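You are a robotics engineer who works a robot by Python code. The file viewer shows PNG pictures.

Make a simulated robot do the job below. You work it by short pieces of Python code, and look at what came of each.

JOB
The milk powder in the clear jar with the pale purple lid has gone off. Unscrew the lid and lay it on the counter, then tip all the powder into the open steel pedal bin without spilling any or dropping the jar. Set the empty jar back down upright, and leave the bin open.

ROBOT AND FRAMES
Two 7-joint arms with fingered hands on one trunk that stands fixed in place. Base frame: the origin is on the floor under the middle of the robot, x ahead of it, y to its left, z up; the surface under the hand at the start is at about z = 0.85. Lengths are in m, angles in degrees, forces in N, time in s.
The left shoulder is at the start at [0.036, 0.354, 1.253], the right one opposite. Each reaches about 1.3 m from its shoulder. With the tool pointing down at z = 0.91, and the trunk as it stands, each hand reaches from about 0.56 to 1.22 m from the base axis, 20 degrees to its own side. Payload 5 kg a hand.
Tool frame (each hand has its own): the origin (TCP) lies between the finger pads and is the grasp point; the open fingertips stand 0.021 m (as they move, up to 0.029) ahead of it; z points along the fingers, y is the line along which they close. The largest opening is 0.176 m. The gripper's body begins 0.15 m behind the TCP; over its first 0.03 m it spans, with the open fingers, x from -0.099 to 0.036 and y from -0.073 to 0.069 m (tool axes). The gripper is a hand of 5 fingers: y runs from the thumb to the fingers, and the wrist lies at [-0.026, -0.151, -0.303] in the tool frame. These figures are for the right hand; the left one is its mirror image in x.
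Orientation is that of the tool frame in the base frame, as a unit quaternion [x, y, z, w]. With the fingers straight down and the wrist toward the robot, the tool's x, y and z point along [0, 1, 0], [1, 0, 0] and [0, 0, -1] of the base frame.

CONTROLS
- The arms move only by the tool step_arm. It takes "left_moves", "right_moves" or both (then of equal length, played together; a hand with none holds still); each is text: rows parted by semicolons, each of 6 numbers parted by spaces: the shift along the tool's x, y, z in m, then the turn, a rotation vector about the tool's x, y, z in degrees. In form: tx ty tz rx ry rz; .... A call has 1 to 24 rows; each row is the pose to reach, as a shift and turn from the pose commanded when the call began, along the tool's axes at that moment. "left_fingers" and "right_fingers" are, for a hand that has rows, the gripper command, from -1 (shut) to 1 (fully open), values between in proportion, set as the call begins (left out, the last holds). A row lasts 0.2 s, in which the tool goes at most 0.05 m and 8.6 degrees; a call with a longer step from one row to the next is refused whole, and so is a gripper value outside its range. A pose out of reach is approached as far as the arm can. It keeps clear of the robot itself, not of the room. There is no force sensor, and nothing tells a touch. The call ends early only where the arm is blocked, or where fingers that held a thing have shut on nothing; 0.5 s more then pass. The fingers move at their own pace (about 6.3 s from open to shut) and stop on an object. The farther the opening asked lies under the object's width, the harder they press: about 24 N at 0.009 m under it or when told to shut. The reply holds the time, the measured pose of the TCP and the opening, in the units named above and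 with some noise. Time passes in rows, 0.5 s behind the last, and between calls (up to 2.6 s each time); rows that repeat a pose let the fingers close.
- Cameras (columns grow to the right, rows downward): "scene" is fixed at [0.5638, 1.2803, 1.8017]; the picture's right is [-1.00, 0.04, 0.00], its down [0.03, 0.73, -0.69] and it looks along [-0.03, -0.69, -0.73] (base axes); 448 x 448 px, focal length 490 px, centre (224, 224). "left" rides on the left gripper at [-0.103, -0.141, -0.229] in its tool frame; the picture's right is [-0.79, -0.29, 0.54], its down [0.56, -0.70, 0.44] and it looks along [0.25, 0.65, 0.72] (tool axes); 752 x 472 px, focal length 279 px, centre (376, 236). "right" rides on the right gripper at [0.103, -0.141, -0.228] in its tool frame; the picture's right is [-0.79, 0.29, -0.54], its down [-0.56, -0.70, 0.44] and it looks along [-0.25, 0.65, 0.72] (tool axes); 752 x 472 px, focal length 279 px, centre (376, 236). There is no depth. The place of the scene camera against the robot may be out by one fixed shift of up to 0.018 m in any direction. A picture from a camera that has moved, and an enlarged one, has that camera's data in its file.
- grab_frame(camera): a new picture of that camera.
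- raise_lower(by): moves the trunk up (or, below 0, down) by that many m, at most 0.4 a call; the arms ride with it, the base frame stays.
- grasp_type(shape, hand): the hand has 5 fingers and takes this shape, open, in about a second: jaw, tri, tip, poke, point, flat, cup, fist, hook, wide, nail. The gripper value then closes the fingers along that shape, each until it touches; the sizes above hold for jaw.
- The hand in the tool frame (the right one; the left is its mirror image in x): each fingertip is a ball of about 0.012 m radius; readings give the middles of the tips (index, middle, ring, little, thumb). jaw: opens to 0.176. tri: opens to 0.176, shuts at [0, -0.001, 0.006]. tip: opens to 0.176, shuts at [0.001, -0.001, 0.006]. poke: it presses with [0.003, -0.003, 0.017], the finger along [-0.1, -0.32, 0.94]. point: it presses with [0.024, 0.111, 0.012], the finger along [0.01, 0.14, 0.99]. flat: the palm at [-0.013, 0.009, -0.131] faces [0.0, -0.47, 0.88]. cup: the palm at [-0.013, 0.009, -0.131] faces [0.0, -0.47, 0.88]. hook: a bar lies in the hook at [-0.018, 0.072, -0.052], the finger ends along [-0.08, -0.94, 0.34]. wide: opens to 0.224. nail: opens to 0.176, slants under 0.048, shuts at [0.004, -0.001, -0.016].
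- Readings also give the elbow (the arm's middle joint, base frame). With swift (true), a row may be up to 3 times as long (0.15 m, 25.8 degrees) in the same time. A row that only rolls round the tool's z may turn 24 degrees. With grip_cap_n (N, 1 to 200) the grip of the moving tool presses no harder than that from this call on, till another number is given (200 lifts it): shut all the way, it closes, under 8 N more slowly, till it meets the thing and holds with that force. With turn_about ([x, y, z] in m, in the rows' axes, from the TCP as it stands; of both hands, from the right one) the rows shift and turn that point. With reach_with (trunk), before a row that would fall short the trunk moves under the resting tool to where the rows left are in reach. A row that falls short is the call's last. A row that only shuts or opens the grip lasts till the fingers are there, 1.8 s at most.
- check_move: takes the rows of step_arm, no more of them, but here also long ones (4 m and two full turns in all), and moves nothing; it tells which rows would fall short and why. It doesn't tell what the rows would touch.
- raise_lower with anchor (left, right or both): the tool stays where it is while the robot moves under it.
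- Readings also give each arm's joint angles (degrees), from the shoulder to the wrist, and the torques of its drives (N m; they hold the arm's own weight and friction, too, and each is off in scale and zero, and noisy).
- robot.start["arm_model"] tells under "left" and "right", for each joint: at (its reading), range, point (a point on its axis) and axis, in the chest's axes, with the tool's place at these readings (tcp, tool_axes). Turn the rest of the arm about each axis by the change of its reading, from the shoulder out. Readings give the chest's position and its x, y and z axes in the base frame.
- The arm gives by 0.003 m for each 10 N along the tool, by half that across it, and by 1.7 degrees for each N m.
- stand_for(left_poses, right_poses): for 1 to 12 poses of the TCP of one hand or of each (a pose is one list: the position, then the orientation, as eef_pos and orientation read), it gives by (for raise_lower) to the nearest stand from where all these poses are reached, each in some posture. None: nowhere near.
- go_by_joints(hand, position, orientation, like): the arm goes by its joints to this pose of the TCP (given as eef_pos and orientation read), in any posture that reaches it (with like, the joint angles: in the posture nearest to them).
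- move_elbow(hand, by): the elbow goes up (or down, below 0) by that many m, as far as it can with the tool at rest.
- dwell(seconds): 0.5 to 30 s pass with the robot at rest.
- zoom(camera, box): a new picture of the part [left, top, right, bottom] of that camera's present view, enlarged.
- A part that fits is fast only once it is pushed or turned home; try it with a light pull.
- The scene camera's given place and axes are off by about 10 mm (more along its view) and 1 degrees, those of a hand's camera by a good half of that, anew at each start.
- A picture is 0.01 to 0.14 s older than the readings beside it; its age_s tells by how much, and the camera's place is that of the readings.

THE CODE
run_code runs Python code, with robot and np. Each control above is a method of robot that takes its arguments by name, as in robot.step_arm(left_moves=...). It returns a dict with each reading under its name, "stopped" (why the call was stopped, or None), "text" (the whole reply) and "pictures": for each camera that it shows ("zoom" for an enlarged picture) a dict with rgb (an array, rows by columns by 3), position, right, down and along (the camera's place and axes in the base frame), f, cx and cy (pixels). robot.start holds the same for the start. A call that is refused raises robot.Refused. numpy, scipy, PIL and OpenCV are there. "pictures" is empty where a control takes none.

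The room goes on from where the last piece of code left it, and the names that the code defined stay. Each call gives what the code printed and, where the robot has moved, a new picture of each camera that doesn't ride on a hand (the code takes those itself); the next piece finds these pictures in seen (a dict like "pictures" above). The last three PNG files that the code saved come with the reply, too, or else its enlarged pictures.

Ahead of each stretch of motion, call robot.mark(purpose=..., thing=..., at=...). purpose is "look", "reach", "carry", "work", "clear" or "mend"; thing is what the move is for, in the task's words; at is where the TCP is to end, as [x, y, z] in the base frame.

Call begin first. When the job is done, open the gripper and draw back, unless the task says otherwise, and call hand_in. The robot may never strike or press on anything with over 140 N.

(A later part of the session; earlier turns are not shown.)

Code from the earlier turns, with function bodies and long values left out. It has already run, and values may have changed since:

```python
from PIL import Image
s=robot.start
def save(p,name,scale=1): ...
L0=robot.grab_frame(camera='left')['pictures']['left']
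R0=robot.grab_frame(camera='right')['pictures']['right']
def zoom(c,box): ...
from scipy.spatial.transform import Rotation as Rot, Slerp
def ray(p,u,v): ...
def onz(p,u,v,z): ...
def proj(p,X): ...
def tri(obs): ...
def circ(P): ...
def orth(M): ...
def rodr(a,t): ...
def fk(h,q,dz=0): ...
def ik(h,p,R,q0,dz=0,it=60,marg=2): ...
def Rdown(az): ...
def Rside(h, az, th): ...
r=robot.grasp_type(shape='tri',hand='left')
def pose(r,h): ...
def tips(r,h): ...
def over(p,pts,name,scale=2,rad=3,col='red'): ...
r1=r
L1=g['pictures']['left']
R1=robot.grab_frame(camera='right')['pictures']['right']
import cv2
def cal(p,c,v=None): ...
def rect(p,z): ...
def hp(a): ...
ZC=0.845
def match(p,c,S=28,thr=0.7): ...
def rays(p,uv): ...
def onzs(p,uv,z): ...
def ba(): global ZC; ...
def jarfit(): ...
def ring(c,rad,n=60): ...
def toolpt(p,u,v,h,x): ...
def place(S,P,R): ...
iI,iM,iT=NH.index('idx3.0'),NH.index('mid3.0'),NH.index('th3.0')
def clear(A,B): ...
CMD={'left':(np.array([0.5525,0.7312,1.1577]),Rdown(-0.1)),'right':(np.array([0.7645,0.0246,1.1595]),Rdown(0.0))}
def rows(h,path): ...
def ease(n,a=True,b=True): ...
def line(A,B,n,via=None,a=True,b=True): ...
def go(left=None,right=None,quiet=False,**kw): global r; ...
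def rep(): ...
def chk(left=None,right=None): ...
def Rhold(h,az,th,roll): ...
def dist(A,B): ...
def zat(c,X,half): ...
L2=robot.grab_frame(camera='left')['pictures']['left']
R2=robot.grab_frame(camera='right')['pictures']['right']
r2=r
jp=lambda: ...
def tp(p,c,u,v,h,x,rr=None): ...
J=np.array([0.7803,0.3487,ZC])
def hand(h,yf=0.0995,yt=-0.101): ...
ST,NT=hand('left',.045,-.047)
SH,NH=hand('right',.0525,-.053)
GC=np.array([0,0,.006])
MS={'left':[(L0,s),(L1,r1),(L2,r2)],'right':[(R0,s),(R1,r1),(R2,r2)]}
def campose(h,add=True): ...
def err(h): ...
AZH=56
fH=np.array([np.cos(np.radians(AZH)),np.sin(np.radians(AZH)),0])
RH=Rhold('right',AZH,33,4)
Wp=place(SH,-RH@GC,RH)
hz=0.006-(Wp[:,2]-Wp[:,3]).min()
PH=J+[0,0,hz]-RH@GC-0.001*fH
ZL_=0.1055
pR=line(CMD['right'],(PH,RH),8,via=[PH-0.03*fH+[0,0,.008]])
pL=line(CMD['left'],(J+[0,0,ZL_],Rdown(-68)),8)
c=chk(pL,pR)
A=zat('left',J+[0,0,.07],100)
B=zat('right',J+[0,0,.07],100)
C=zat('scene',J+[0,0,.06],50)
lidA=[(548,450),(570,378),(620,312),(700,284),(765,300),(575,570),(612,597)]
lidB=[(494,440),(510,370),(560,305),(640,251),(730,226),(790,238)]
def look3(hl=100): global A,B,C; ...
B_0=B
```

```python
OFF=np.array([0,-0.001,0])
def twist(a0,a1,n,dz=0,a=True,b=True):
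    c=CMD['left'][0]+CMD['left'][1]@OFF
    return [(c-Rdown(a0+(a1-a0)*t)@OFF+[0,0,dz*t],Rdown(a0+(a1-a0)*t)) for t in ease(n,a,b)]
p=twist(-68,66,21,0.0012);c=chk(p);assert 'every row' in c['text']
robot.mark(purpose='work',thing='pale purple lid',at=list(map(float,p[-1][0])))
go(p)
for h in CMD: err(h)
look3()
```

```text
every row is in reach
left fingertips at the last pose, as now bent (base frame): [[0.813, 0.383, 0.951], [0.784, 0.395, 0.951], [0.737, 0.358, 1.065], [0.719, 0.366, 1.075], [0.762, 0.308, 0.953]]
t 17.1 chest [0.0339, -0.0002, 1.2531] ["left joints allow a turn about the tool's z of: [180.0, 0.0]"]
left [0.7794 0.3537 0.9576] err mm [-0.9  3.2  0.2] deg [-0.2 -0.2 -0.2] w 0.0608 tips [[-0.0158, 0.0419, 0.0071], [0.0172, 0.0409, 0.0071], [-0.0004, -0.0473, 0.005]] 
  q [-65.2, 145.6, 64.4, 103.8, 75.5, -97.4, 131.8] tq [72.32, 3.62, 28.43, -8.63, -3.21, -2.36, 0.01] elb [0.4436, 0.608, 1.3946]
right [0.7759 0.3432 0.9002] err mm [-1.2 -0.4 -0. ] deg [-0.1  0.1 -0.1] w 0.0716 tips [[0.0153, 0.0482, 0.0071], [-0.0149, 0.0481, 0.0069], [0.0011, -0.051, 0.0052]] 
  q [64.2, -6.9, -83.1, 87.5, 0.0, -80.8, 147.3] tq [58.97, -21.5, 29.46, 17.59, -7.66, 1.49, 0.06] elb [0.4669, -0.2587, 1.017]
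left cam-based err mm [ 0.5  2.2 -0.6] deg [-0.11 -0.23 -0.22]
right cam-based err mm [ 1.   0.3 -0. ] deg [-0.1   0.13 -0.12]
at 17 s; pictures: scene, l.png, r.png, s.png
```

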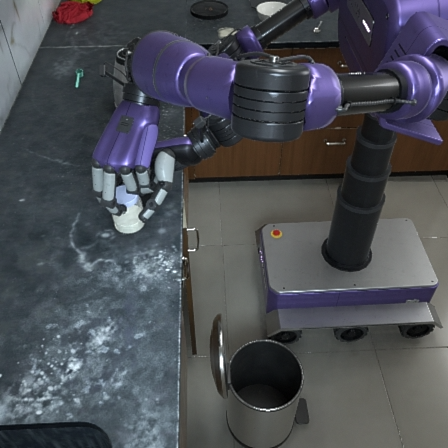

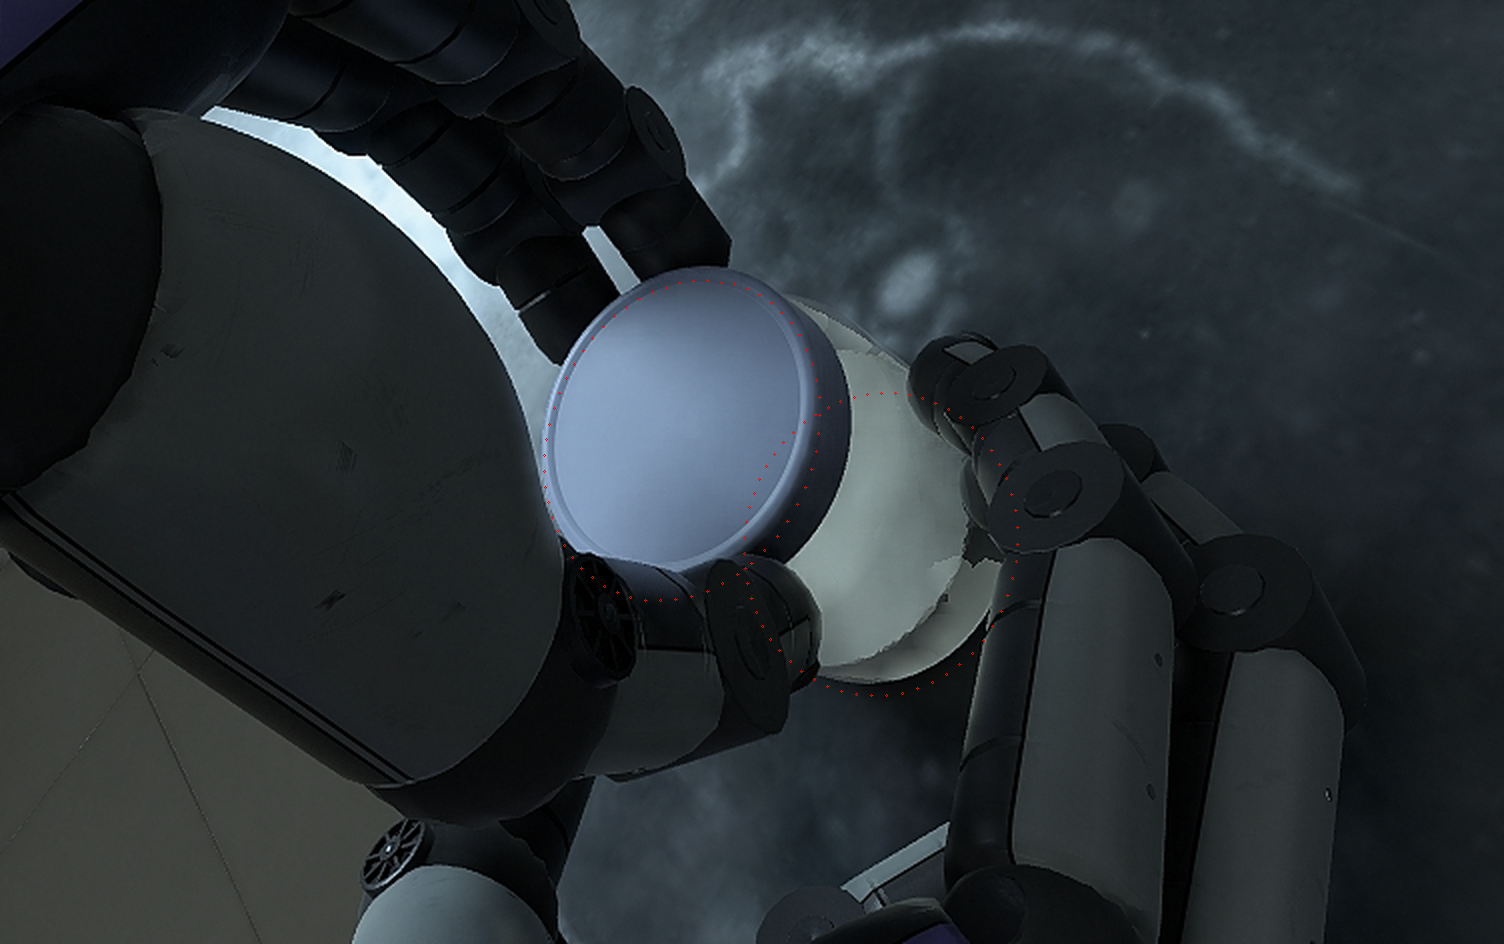

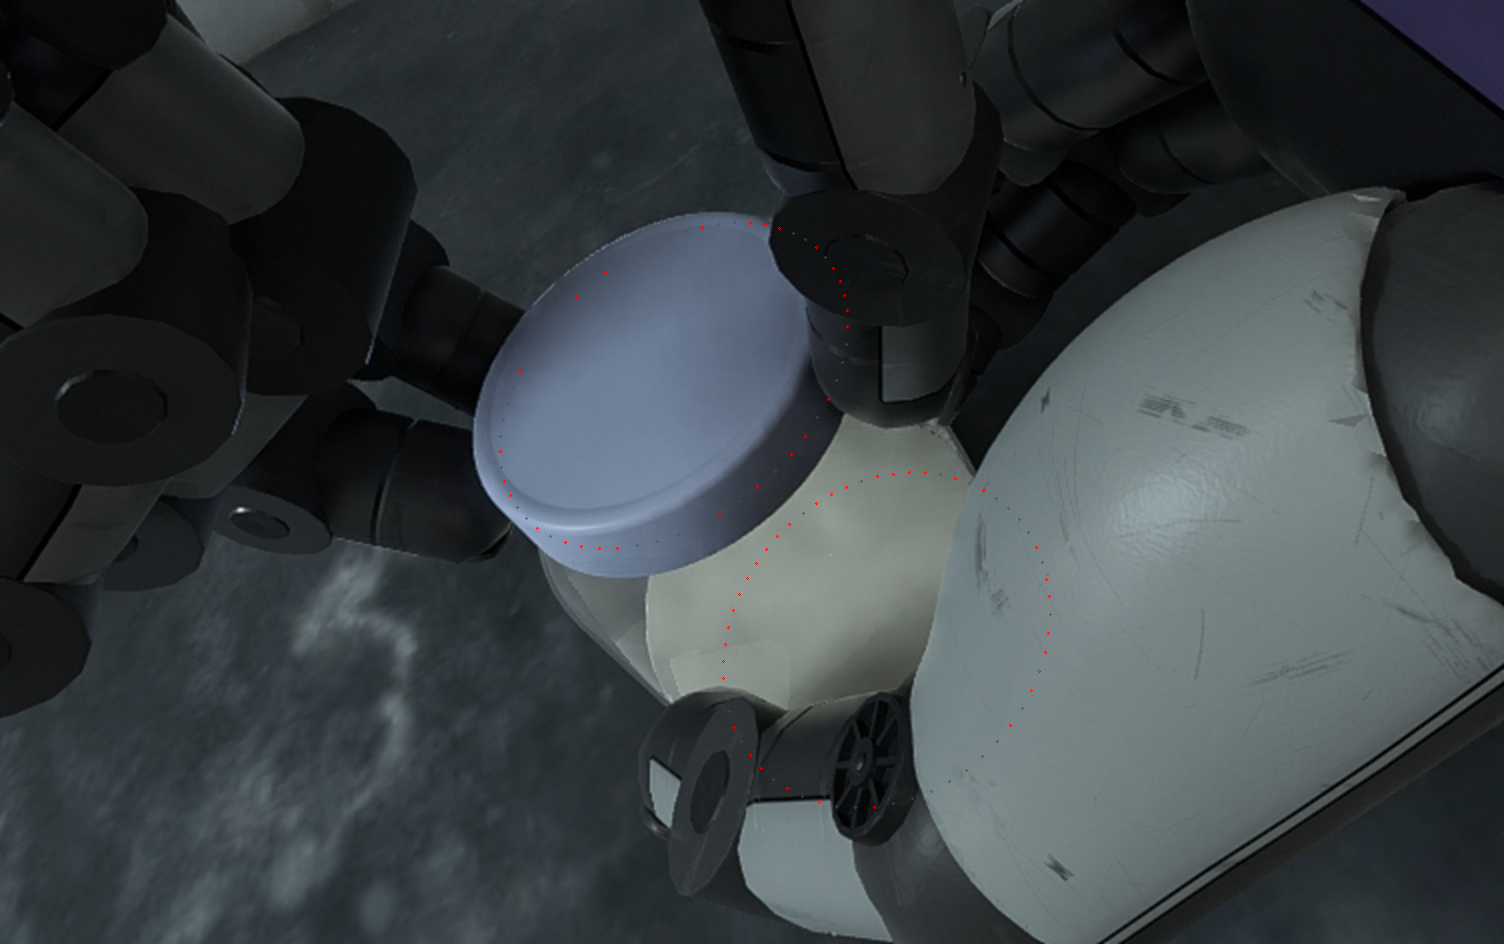

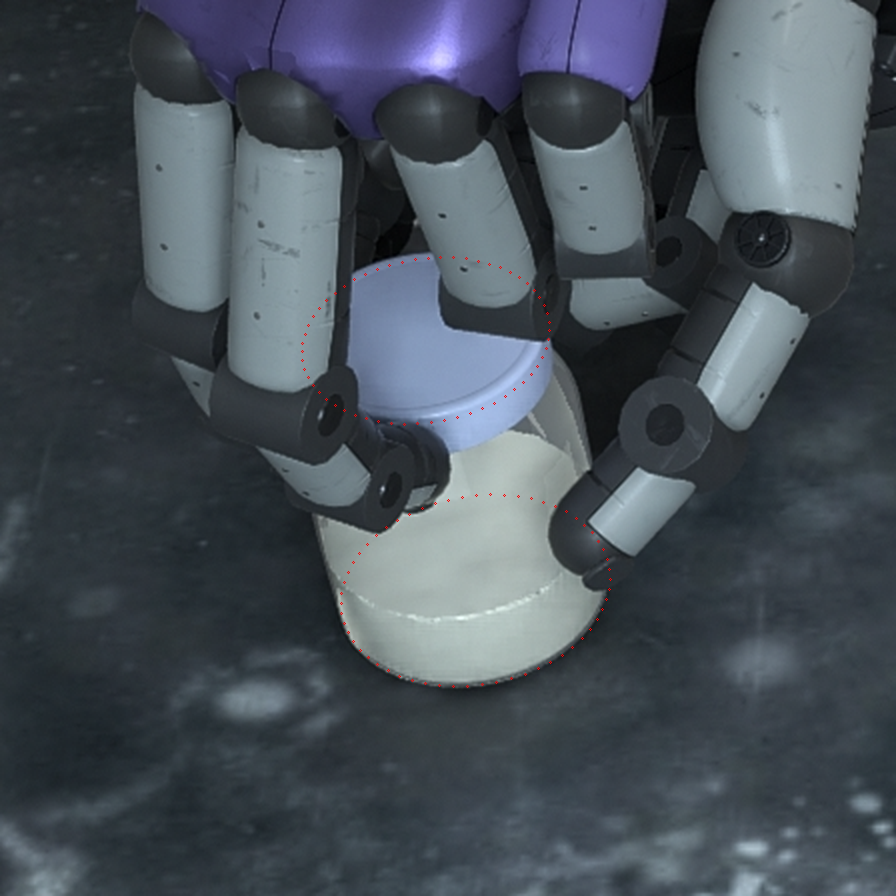

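```python
B_1=B;C_1=C
def rewind(a0,a1,P1):
    P0=CMD['left'][0];st=np.array([6,13,19,21,21,20,16,10,6,2.]);st*=abs(a1-a0)/st.sum();cs_=np.cumsum(st)
    return [((P0+(P1-P0)*(0.5 if i<8 else 1)),Rdown(a0-c)) for i,c in enumerate(cs_)]
robot.mark(purpose='work',thing='pale purple lid',at=[0.7803,0.3495,0.9606])
go([CMD['left']],left_fingers=0.0,quiet=True);print(r['left_width'])
assert r['left_width']>0.08
p=rewind(66,-68,np.array([0.7800,0.3490,0.9584]));c=chk(p);assert 'every row' in c['text']
go(p);err('left')
assert not r['stopped'] and np.linalg.norm(pose(r,'left')[0]-CMD['left'][0])<0.004
go([CMD['left']],left_fingers=-1)
look3()
```

```text
0.0877
every row is in reach
left fingertips at the last pose, as now bent (base frame): [[0.788, 0.292, 0.952], [0.817, 0.303, 0.952], [0.817, 0.377, 1.056], [0.835, 0.387, 1.068], [0.759, 0.404, 0.954]]
t 21.8 chest [0.0338, -0.0002, 1.2536] ["left joints allow a turn about the tool's z of: [50.0, -40.0]"]
left [0.7789 0.3496 0.9594] err mm [-1.1  0.6  1. ] deg [-0.1  0.1 -0.2] w 0.0877 tips [[-0.015, 0.0566, 0.0068], [0.0157, 0.0569, 0.0068], [0.0002, -0.0588, 0.0047]] 
  q [-59.4, 128.5, 53.4, 93.9, 133.3, -45.1, -47.9] tq [70.83, 12.35, 33.84, -9.98, 2.97, 3.32, -0.07] elb [0.3445, 0.7251, 1.3846]
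right [0.7759 0.3431 0.9002] err mm [-1.2 -0.5 -0. ] deg [-0.2  0.1 -0.2] w 0.0715 tips [[0.0153, 0.0482, 0.0071], [-0.0149, 0.0481, 0.0069], [-0.0002, -0.0517, 0.0051]] 
  q [64.2, -6.9, -83.1, 87.4, -0.1, -80.8, 147.4] tq [58.77, -21.37, 30.85, 16.99, -7.75, 1.53, -0.07] elb [0.4669, -0.2587, 1.017]
left cam-based err mm [-1.4 -0.4  0.4] deg [-0.19  0.14 -0.19]
t 23.7 chest [0.0339, -0.0001, 1.2535] ["left joints allow a turn about the tool's z of: [50.0, -40.0]"]
left [0.7793 0.3497 0.959 ] err mm [-0.7  0.7  0.6] deg [ 0.   0.  -0.1] w 0.0605 tips [[-0.0149, 0.0414, 0.007], [0.0149, 0.0416, 0.0073], [-0.0003, -0.0467, 0.0055]] 
  q [-59.3, 128.5, 53.3, 94.0, 133.0, -44.9, -47.5] tq [69.24, 12.32, 32.25, -10.64, 3.14, 3.95, -0.33] elb [0.3455, 0.7271, 1.3879]
right [0.776  0.3431 0.9002] err mm [-1.1 -0.5 -0. ] deg [-0.2  0.1 -0.2] w 0.0715 tips [[0.0153, 0.0482, 0.0071], [-0.0144, 0.0483, 0.006], [-0.0002, -0.0517, 0.0051]] 
  q [64.1, -6.9, -83.1, 87.4, -0.1, -80.9, 147.4] tq [59.8, -21.28, 29.81, 17.4, -7.75, 1.37, 0.02] elb [0.4669, -0.2587, 1.017]
at 24 s; pictures: scene, l.png, r.png, s.png
```

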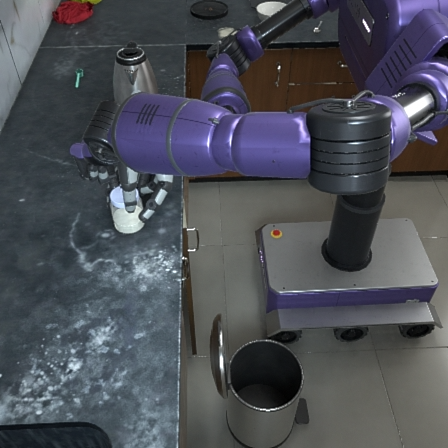

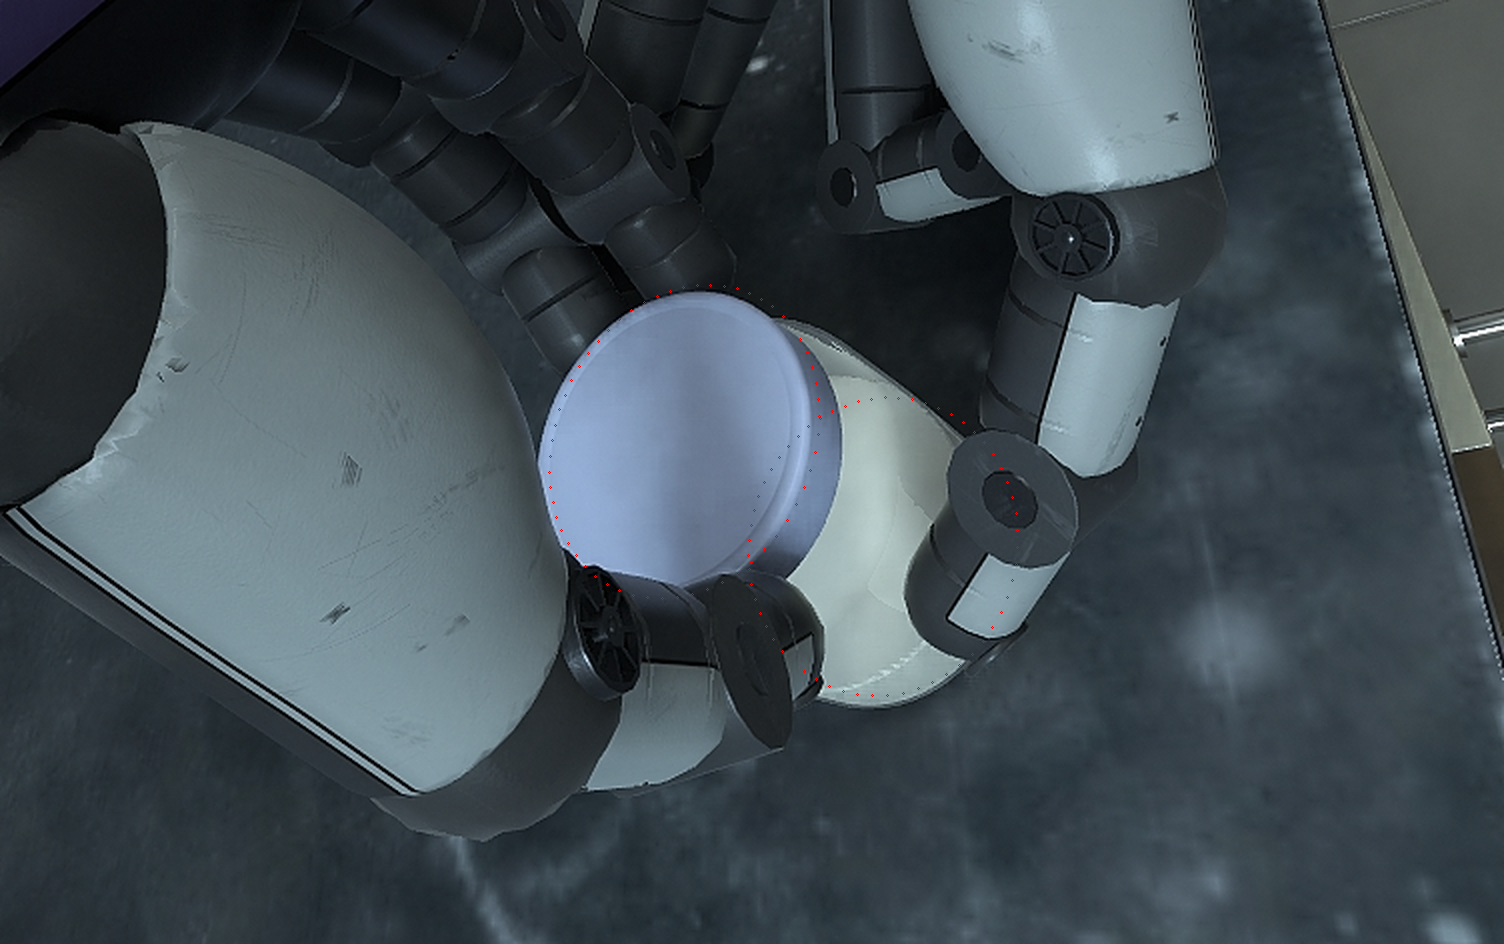

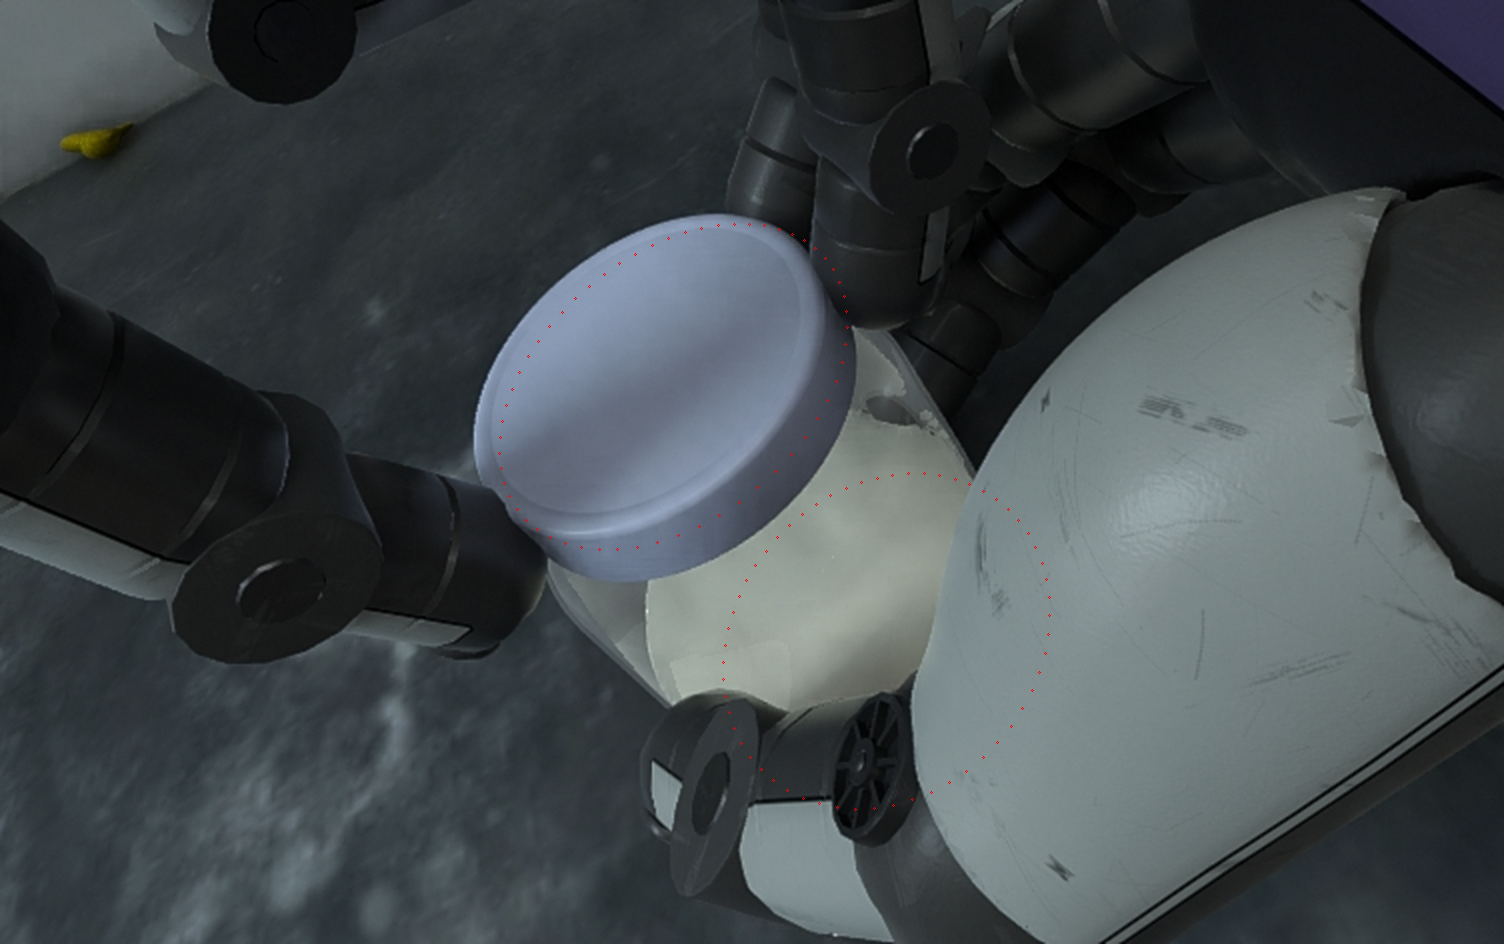

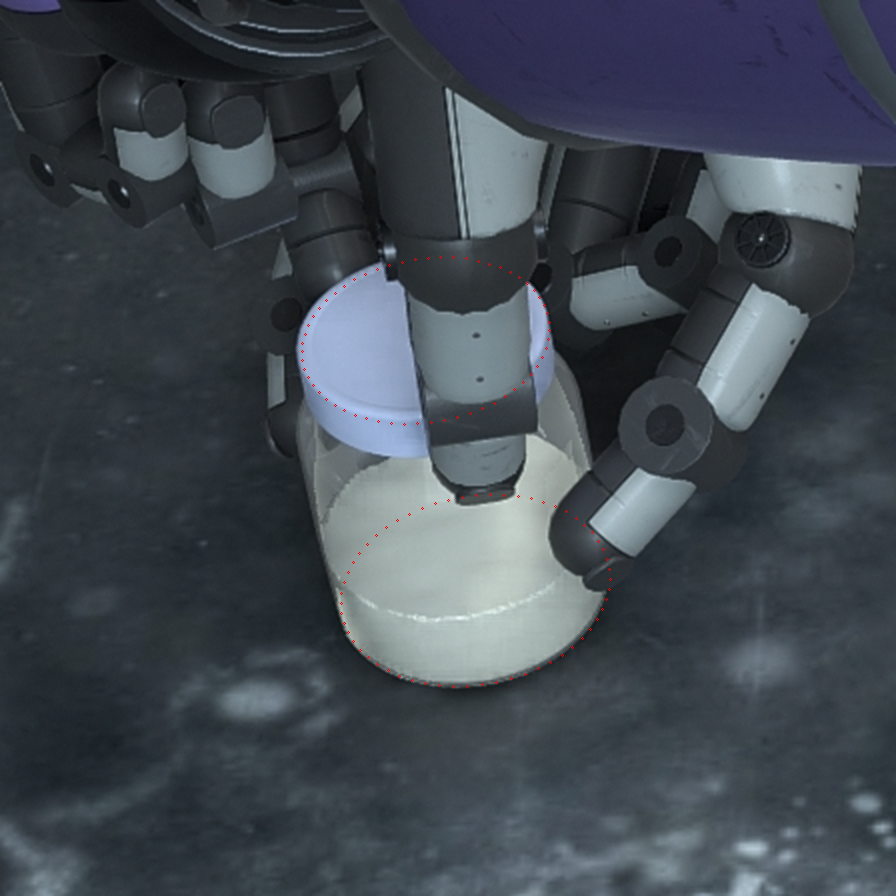

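```python
B_2=B;C_2=C;A_2=A
p=twist(-68,67,20,0.0025);e=ease(20);p=[(P+np.array([-.0003,-.0018,0])*t,R) for (P,R),t in zip(p,e)];c=chk(p);assert 'every row' in c['text']
robot.mark(purpose='work',thing='pale purple lid',at=list(map(float,p[-1][0])))
go(p)
for h in CMD: err(h)
look3()
```

```text
every row is in reach
left fingertips at the last pose, as now bent (base frame): [[0.81, 0.382, 0.955], [0.783, 0.394, 0.955], [0.736, 0.355, 1.069], [0.718, 0.363, 1.079], [0.762, 0.307, 0.957]]
t 28.4 chest [0.0341, -0.0001, 1.2527] ["left joints allow a turn about the tool's z of: [180.0, 0.0]"]
left [0.7806 0.3517 0.9594] err mm [ 0.9  2.7 -1.5] deg [ 0.1 -0.2 -1.1] w 0.0601 tips [[-0.0149, 0.0414, 0.007], [0.0149, 0.0416, 0.0073], [-0.0013, -0.0466, 0.0053]] 
  q [-65.5, 145.8, 65.0, 103.5, 75.3, -98.1, 131.9] tq [74.65, 4.72, 29.53, -8.5, -2.97, -2.69, -0.14] elb [0.4451, 0.605, 1.3907]
right [0.7756 0.3428 0.9003] err mm [-1.5 -0.8  0.1] deg [-0.2 -0.  -0.1] w 0.0715 tips [[0.0143, 0.0476, 0.0076], [-0.0144, 0.0483, 0.006], [0.0001, -0.0518, 0.0045]] 
  q [64.2, -6.8, -83.1, 87.6, 0.0, -80.8, 147.3] tq [58.7, -20.43, 30.26, 15.88, -7.87, 1.48, 0.14] elb [0.4666, -0.2602, 1.0142]
left cam-based err mm [2.1 2.4 0.3] deg [ 0.07 -0.28 -1.05]
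right cam-based err mm [-0.2 -0.7  2.2] deg [-0.28 -0.01 -0.06]
at 28 s; pictures: scene, l.png, r.png, s.png
```

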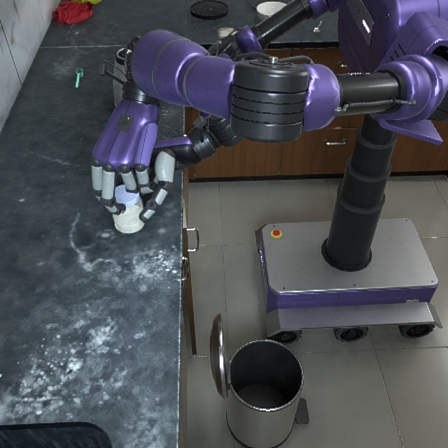

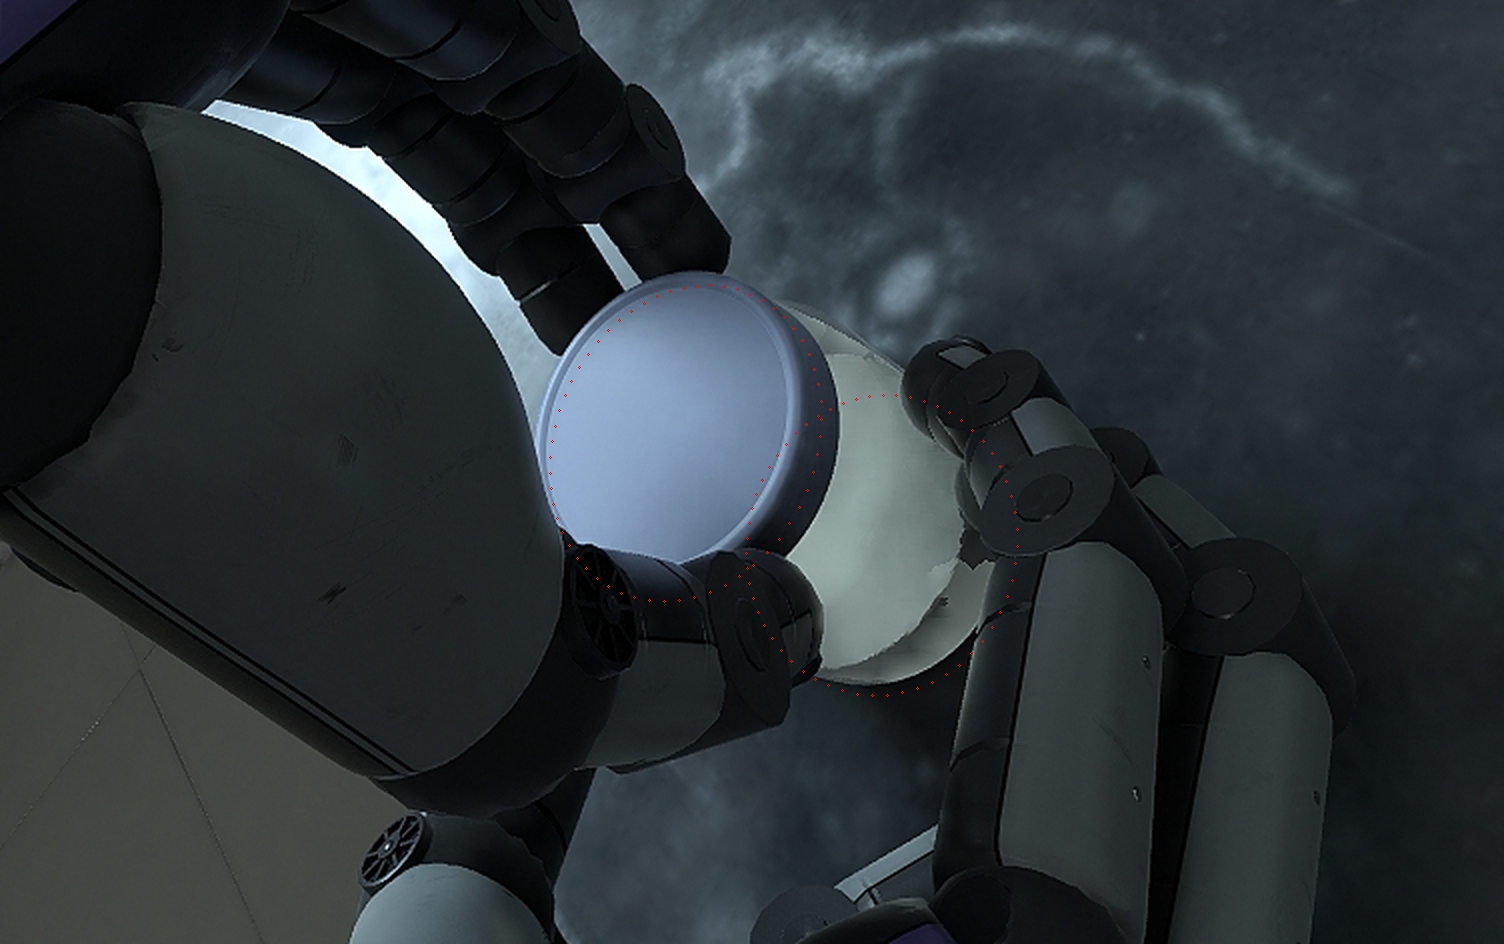

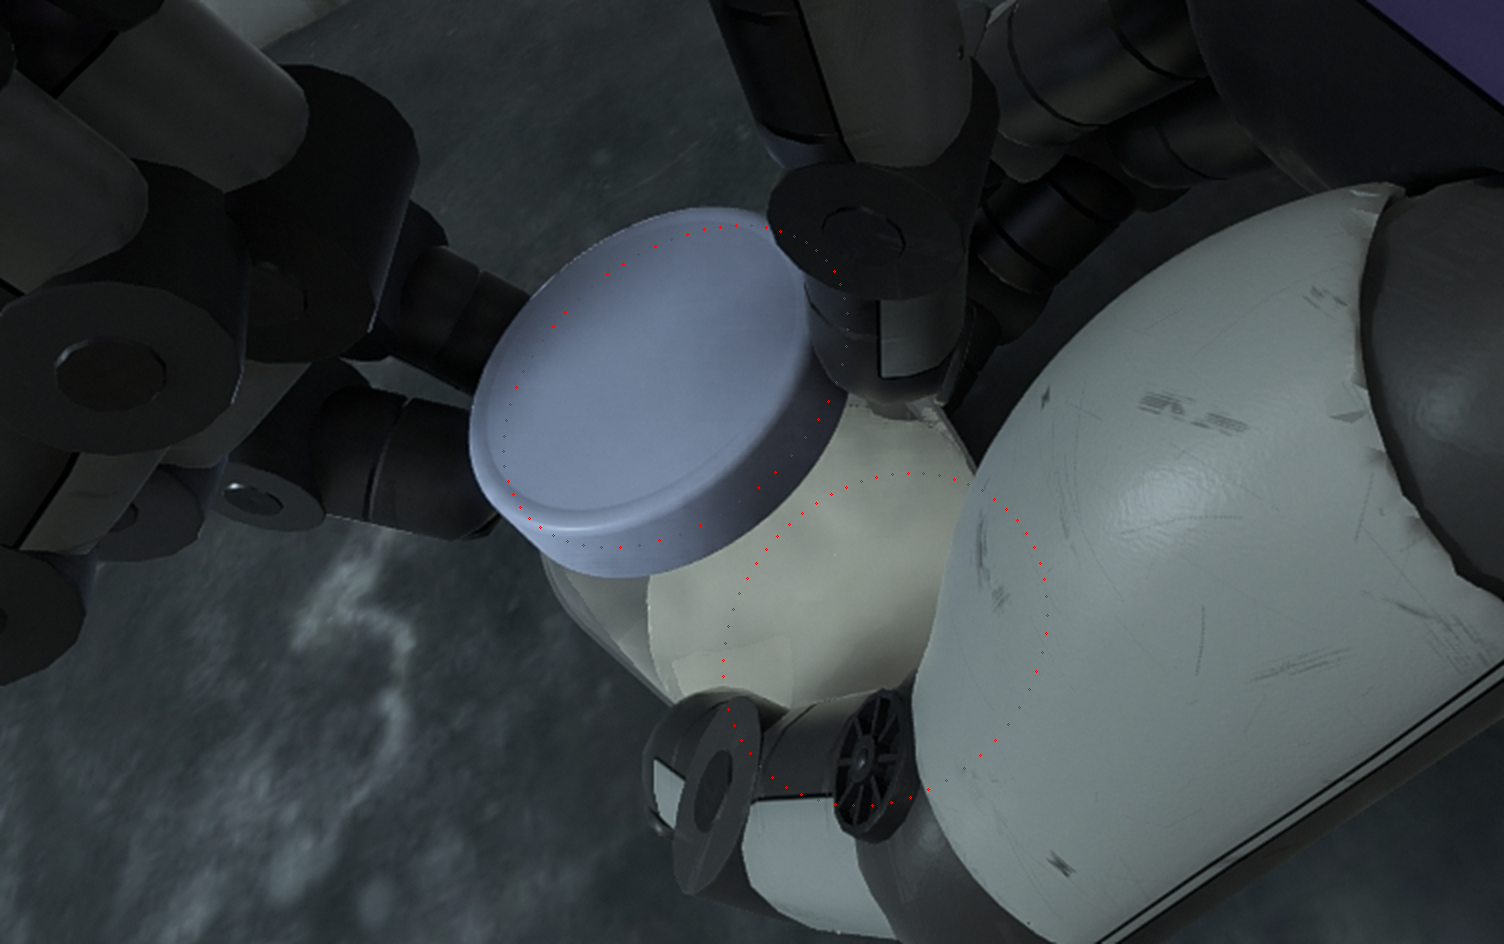

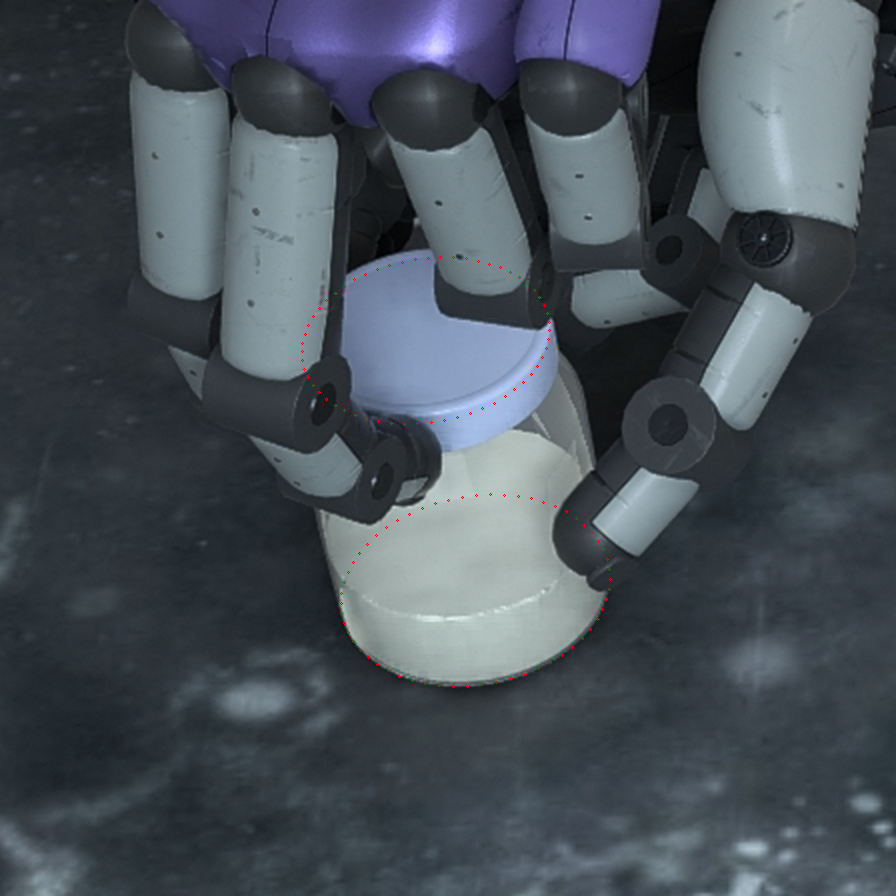

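```python
B_3=B;A_3=A;C_3=C
def top(p,c,cen,rad=0.045,n=360):
    g=np.linspace(-rad,rad,n);X,Y=np.meshgrid(g,g[::-1]);uv=proj(cal(p,c),np.c_[X.ravel()+cen[0],Y.ravel()+cen[1],np.full(X.size,cen[2])]).astype(np.float32)-.5
    im=cv2.remap(np.asarray(p['rgb']).astype(np.float32).mean(2),uv[:,0].reshape(n,n),uv[:,1].reshape(n,n),cv2.INTER_CUBIC);return im
def enh(im,s1,s2,k): 
    return np.clip(128+k*(cv2.GaussianBlur(im,(0,0),s1)-cv2.GaussianBlur(im,(0,0),s2)),0,255).astype(np.uint8)
r1_=np.hstack([enh(top(p,'right',J+[0,0,.031]),2,20,14) for p in(B_0,B_1,B_2,B_3)])
r2_=np.hstack([enh(top(p,'right',J+[0,0,.107]),1.2,6,70) for p in(B_0,B_1,B_2,B_3)])
Image.fromarray(np.vstack([r1_,r2_])).save('a.png')
Z1=zat('right',J+[-0.025,0.02,.09],35);save(Z1,'b.png',2)
Z2=zat('scene',J+[-0.01,0.01,.07],37);save(Z2,'c.png',2)
```

```text
at 28 s; pictures: a.png, b.png, c.png
```

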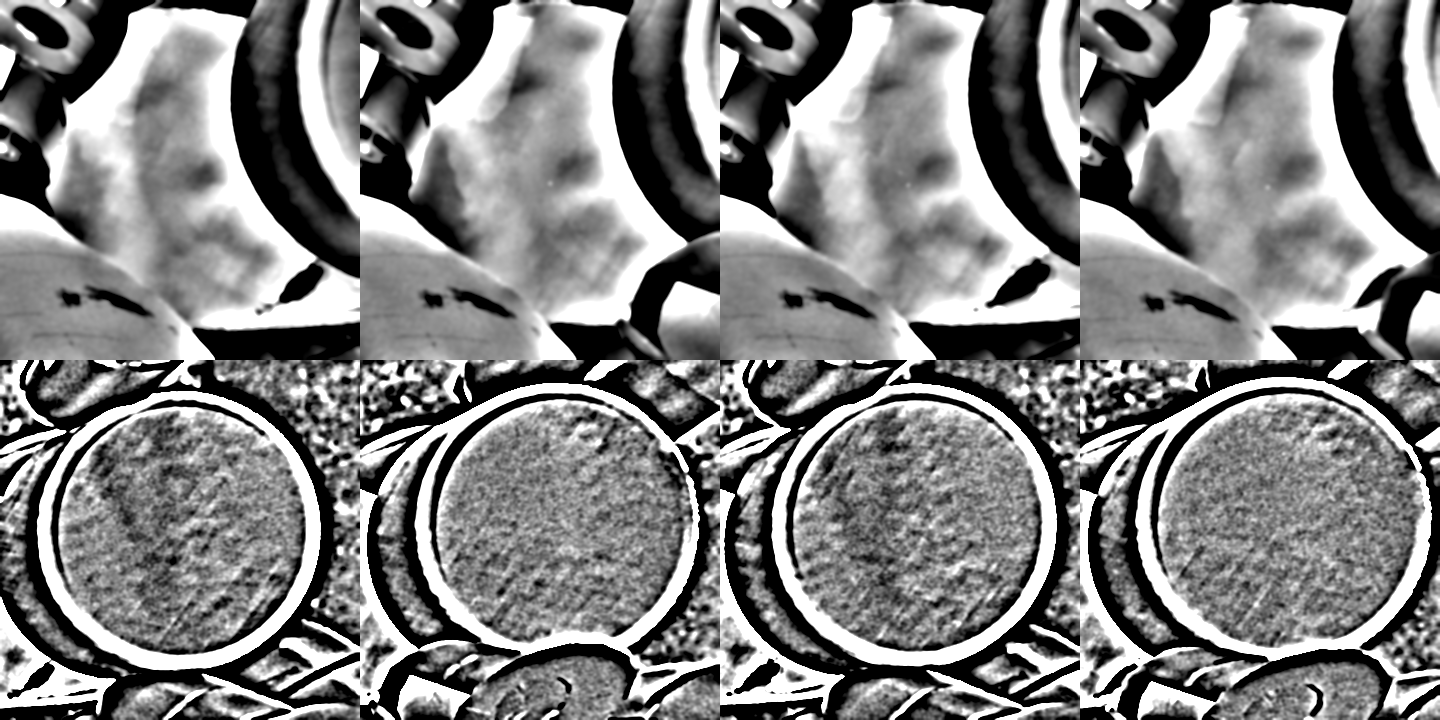

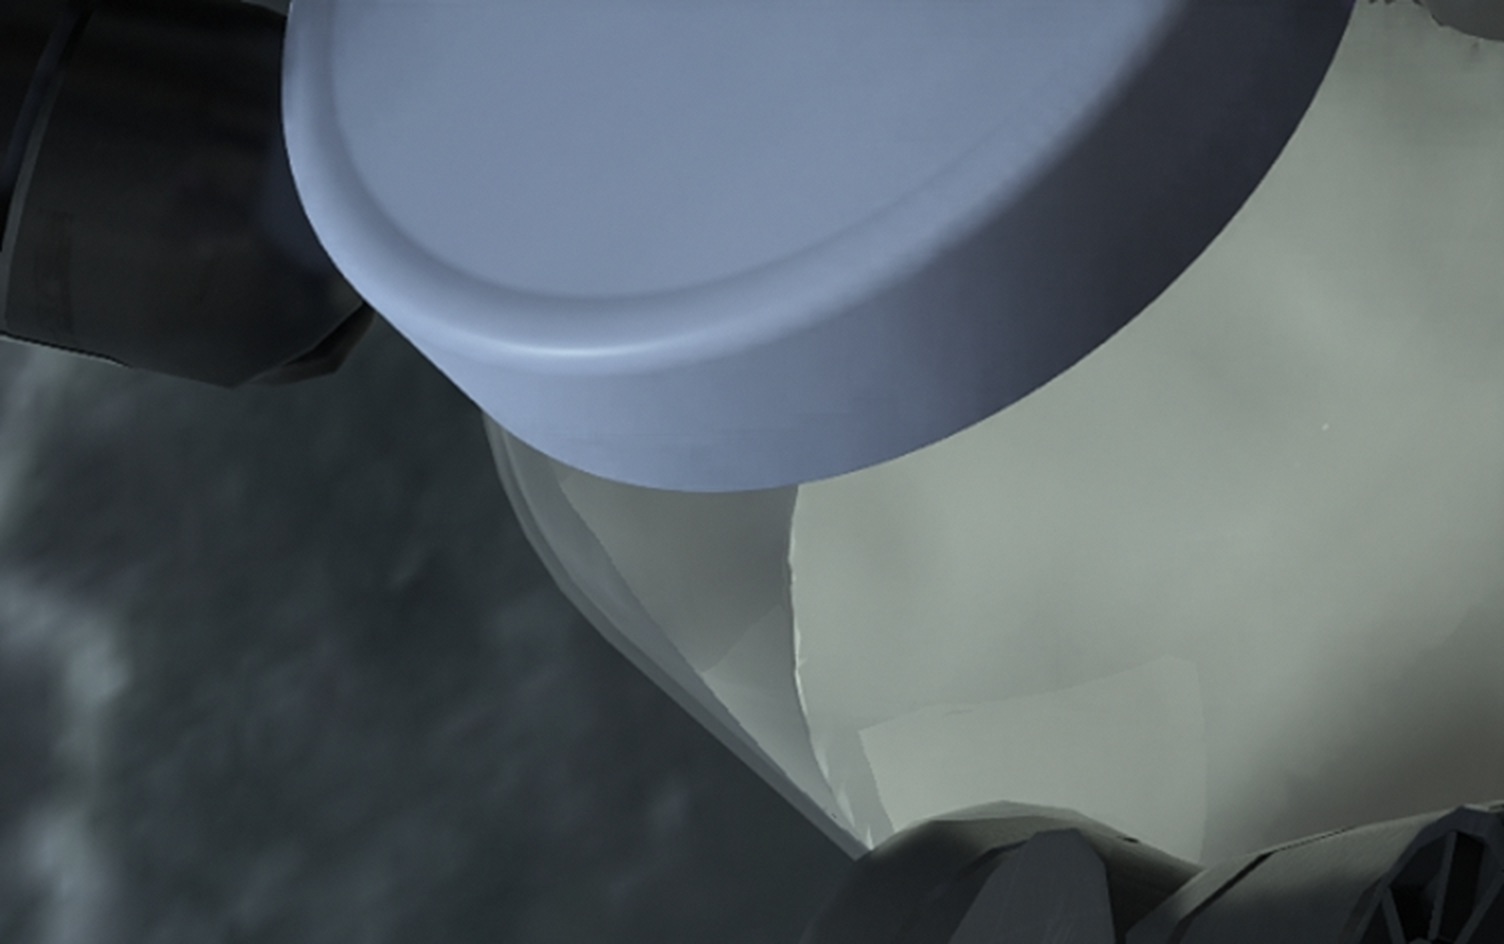

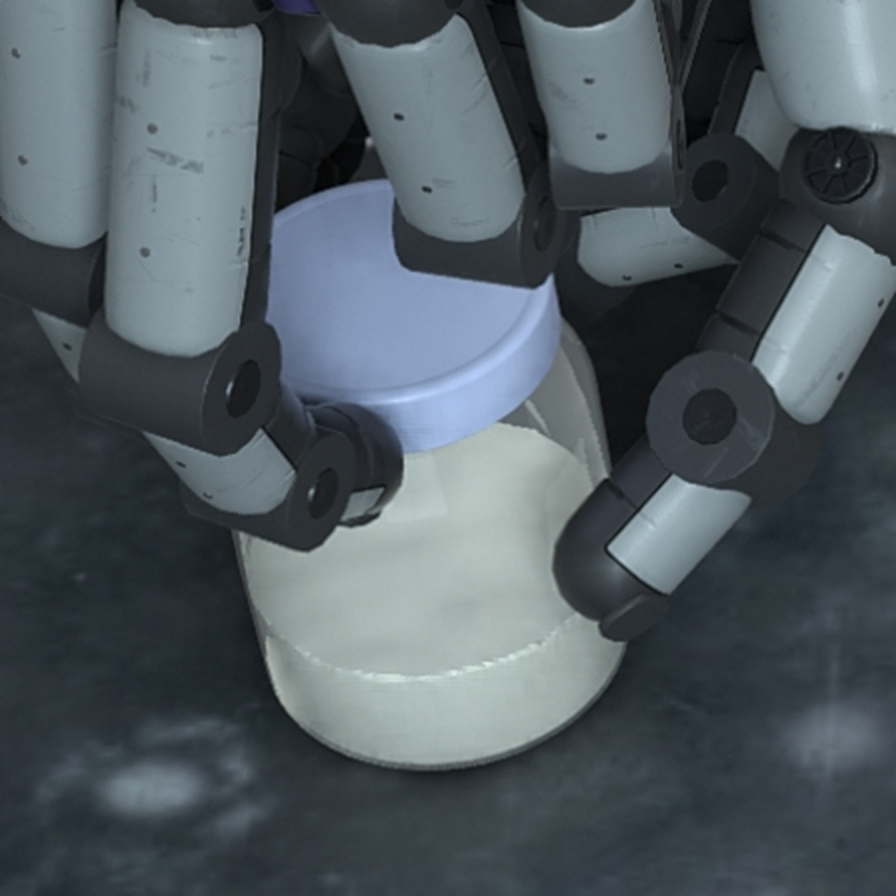

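```python
robot.mark(purpose='work',thing='pale purple lid',at=[0.7800,0.3490,0.9605])
go([CMD['left']],left_fingers=0.0,quiet=True);print(r['left_width'])
assert r['left_width']>0.08 and not r['stopped']
p=rewind(67,-68,np.array([0.7805,0.3490,0.9580]));c=chk(p);assert 'every row' in c['text']
go(p);err('left')
assert not r['stopped'] and np.linalg.norm(pose(r,'left')[0]-CMD['left'][0])<0.004
go([CMD['left']],left_fingers=-1)
assert 0.057<r['left_width']<0.066
B_4=zat('right',J+[0,0,.07],100)
p=twist(-68,65,20,0.002);e=ease(20);p=[(P+np.array([-.0012,-.0022,0])*t,R) for (P,R),t in zip(p,e)];c=chk(p);assert 'every row' in c['text']
go(p)
for h in CMD: err(h)
look3();B_5=B;A_5=A;C_5=C
```

```text
0.0875
every row is in reach
left fingertips at the last pose, as now bent (base frame): [[0.785, 0.293, 0.952], [0.815, 0.303, 0.952], [0.817, 0.378, 1.056], [0.835, 0.387, 1.068], [0.76, 0.405, 0.953]]
t 33.1 chest [0.0339, -0.0001, 1.2539] ["left joints allow a turn about the tool's z of: [50.0, -40.0]"]
left [0.7785 0.3498 0.9593] err mm [-2.   0.8  1.3] deg [-0.6 -0.1 -1.6] w 0.0875 tips [[-0.016, 0.056, 0.0074], [0.0156, 0.0565, 0.0069], [0.0004, -0.0577, 0.0053]] 
  q [-59.8, 128.4, 53.7, 93.4, 134.3, -45.7, -50.1] tq [67.52, 13.11, 32.92, -9.52, 3.09, 3.65, -0.11] elb [0.3441, 0.7263, 1.3831]
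right [0.7759 0.3433 0.9002] err mm [-1.2 -0.3 -0. ] deg [-0.3  0.2 -0.2] w 0.0716 tips [[0.0143, 0.0476, 0.0076], [-0.0147, 0.0479, 0.0063], [0.0002, -0.0525, 0.006]] 
  q [64.1, -6.9, -83.1, 87.4, -0.1, -80.8, 147.4] tq [59.91, -21.22, 30.17, 15.82, -8.03, 1.35, 0.08] elb [0.4696, -0.2584, 1.0133]
left cam-based err mm [-0.2  1.5  1.2] deg [-0.37 -0.21 -1.48]
t 34.8 chest [0.0342, -0.0002, 1.2538] ["left joints allow a turn about the tool's z of: [50.0, -40.0]"]
left [0.7806 0.3503 0.9574] err mm [ 0.1  1.3 -0.6] deg [-0.5  0.  -1.6] w 0.0612 tips [[-0.017, 0.0403, 0.0067], [0.0158, 0.042, 0.0063], [0.0007, -0.0467, 0.0051]] 
  q [-59.8, 128.5, 53.7, 93.4, 134.3, -45.8, -50.0] tq [70.68, 12.27, 33.9, -11.34, 3.28, 3.78, -0.13] elb [0.3441, 0.7263, 1.3831]
right [0.776  0.3434 0.9001] err mm [-1.1 -0.2 -0.1] deg [-0.3  0.2 -0.2] w 0.0716 tips [[0.0143, 0.0476, 0.0076], [-0.0147, 0.0479, 0.0063], [0.0002, -0.0525, 0.006]] 
  q [64.1, -6.9, -83.1, 87.4, -0.1, -80.8, 147.4] tq [58.94, -19.99, 29.79, 17.44, -7.87, 1.02, 0.07] elb [0.4674, -0.2605, 1.0185]
every row is in reach
left fingertips at the last pose, as now bent (base frame): [[0.812, 0.38, 0.954], [0.784, 0.395, 0.954], [0.735, 0.359, 1.066], [0.717, 0.367, 1.076], [0.759, 0.308, 0.956]]
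t 39.4 chest [0.0336, -0.0, 1.254] ["left joints allow a turn about the tool's z of: [180.0, 0.0]"]
left [0.779  0.3524 0.9627] err mm [-0.3  3.8  2.7] deg [-0.2 -0.2 -1.2] w 0.0593 tips [[-0.017, 0.0403, 0.0067], [0.0146, 0.0417, 0.0072], [0.0007, -0.0467, 0.0051]] 
  q [-63.5, 145.7, 62.7, 104.6, 75.7, -95.7, 130.7] tq [69.53, 5.93, 25.78, -9.07, -2.07, -2.3, -0.2] elb [0.4396, 0.6104, 1.4046]
right [0.7761 0.3436 0.901 ] err mm [-1.   0.   0.8] deg [0.1 0.1 0.1] w 0.0699 tips [[0.0152, 0.0468, 0.0067], [-0.0143, 0.0481, 0.0079], [-0.0006, -0.0515, 0.0045]] 
  q [64.2, -6.6, -83.0, 87.8, 0.1, -80.5, 147.2] tq [58.43, -19.47, 29.44, 14.88, -7.96, 1.23, 0.12] elb [0.4674, -0.2575, 1.0138]
left cam-based err mm [0.5 2.9 1.9] deg [-0.09 -0.33 -1.3 ]
right cam-based err mm [-1.8 -0.1  0.6] deg [-0.02  0.15  0.09]
at 40 s; pictures: scene, l.png, r.png, s.png
```

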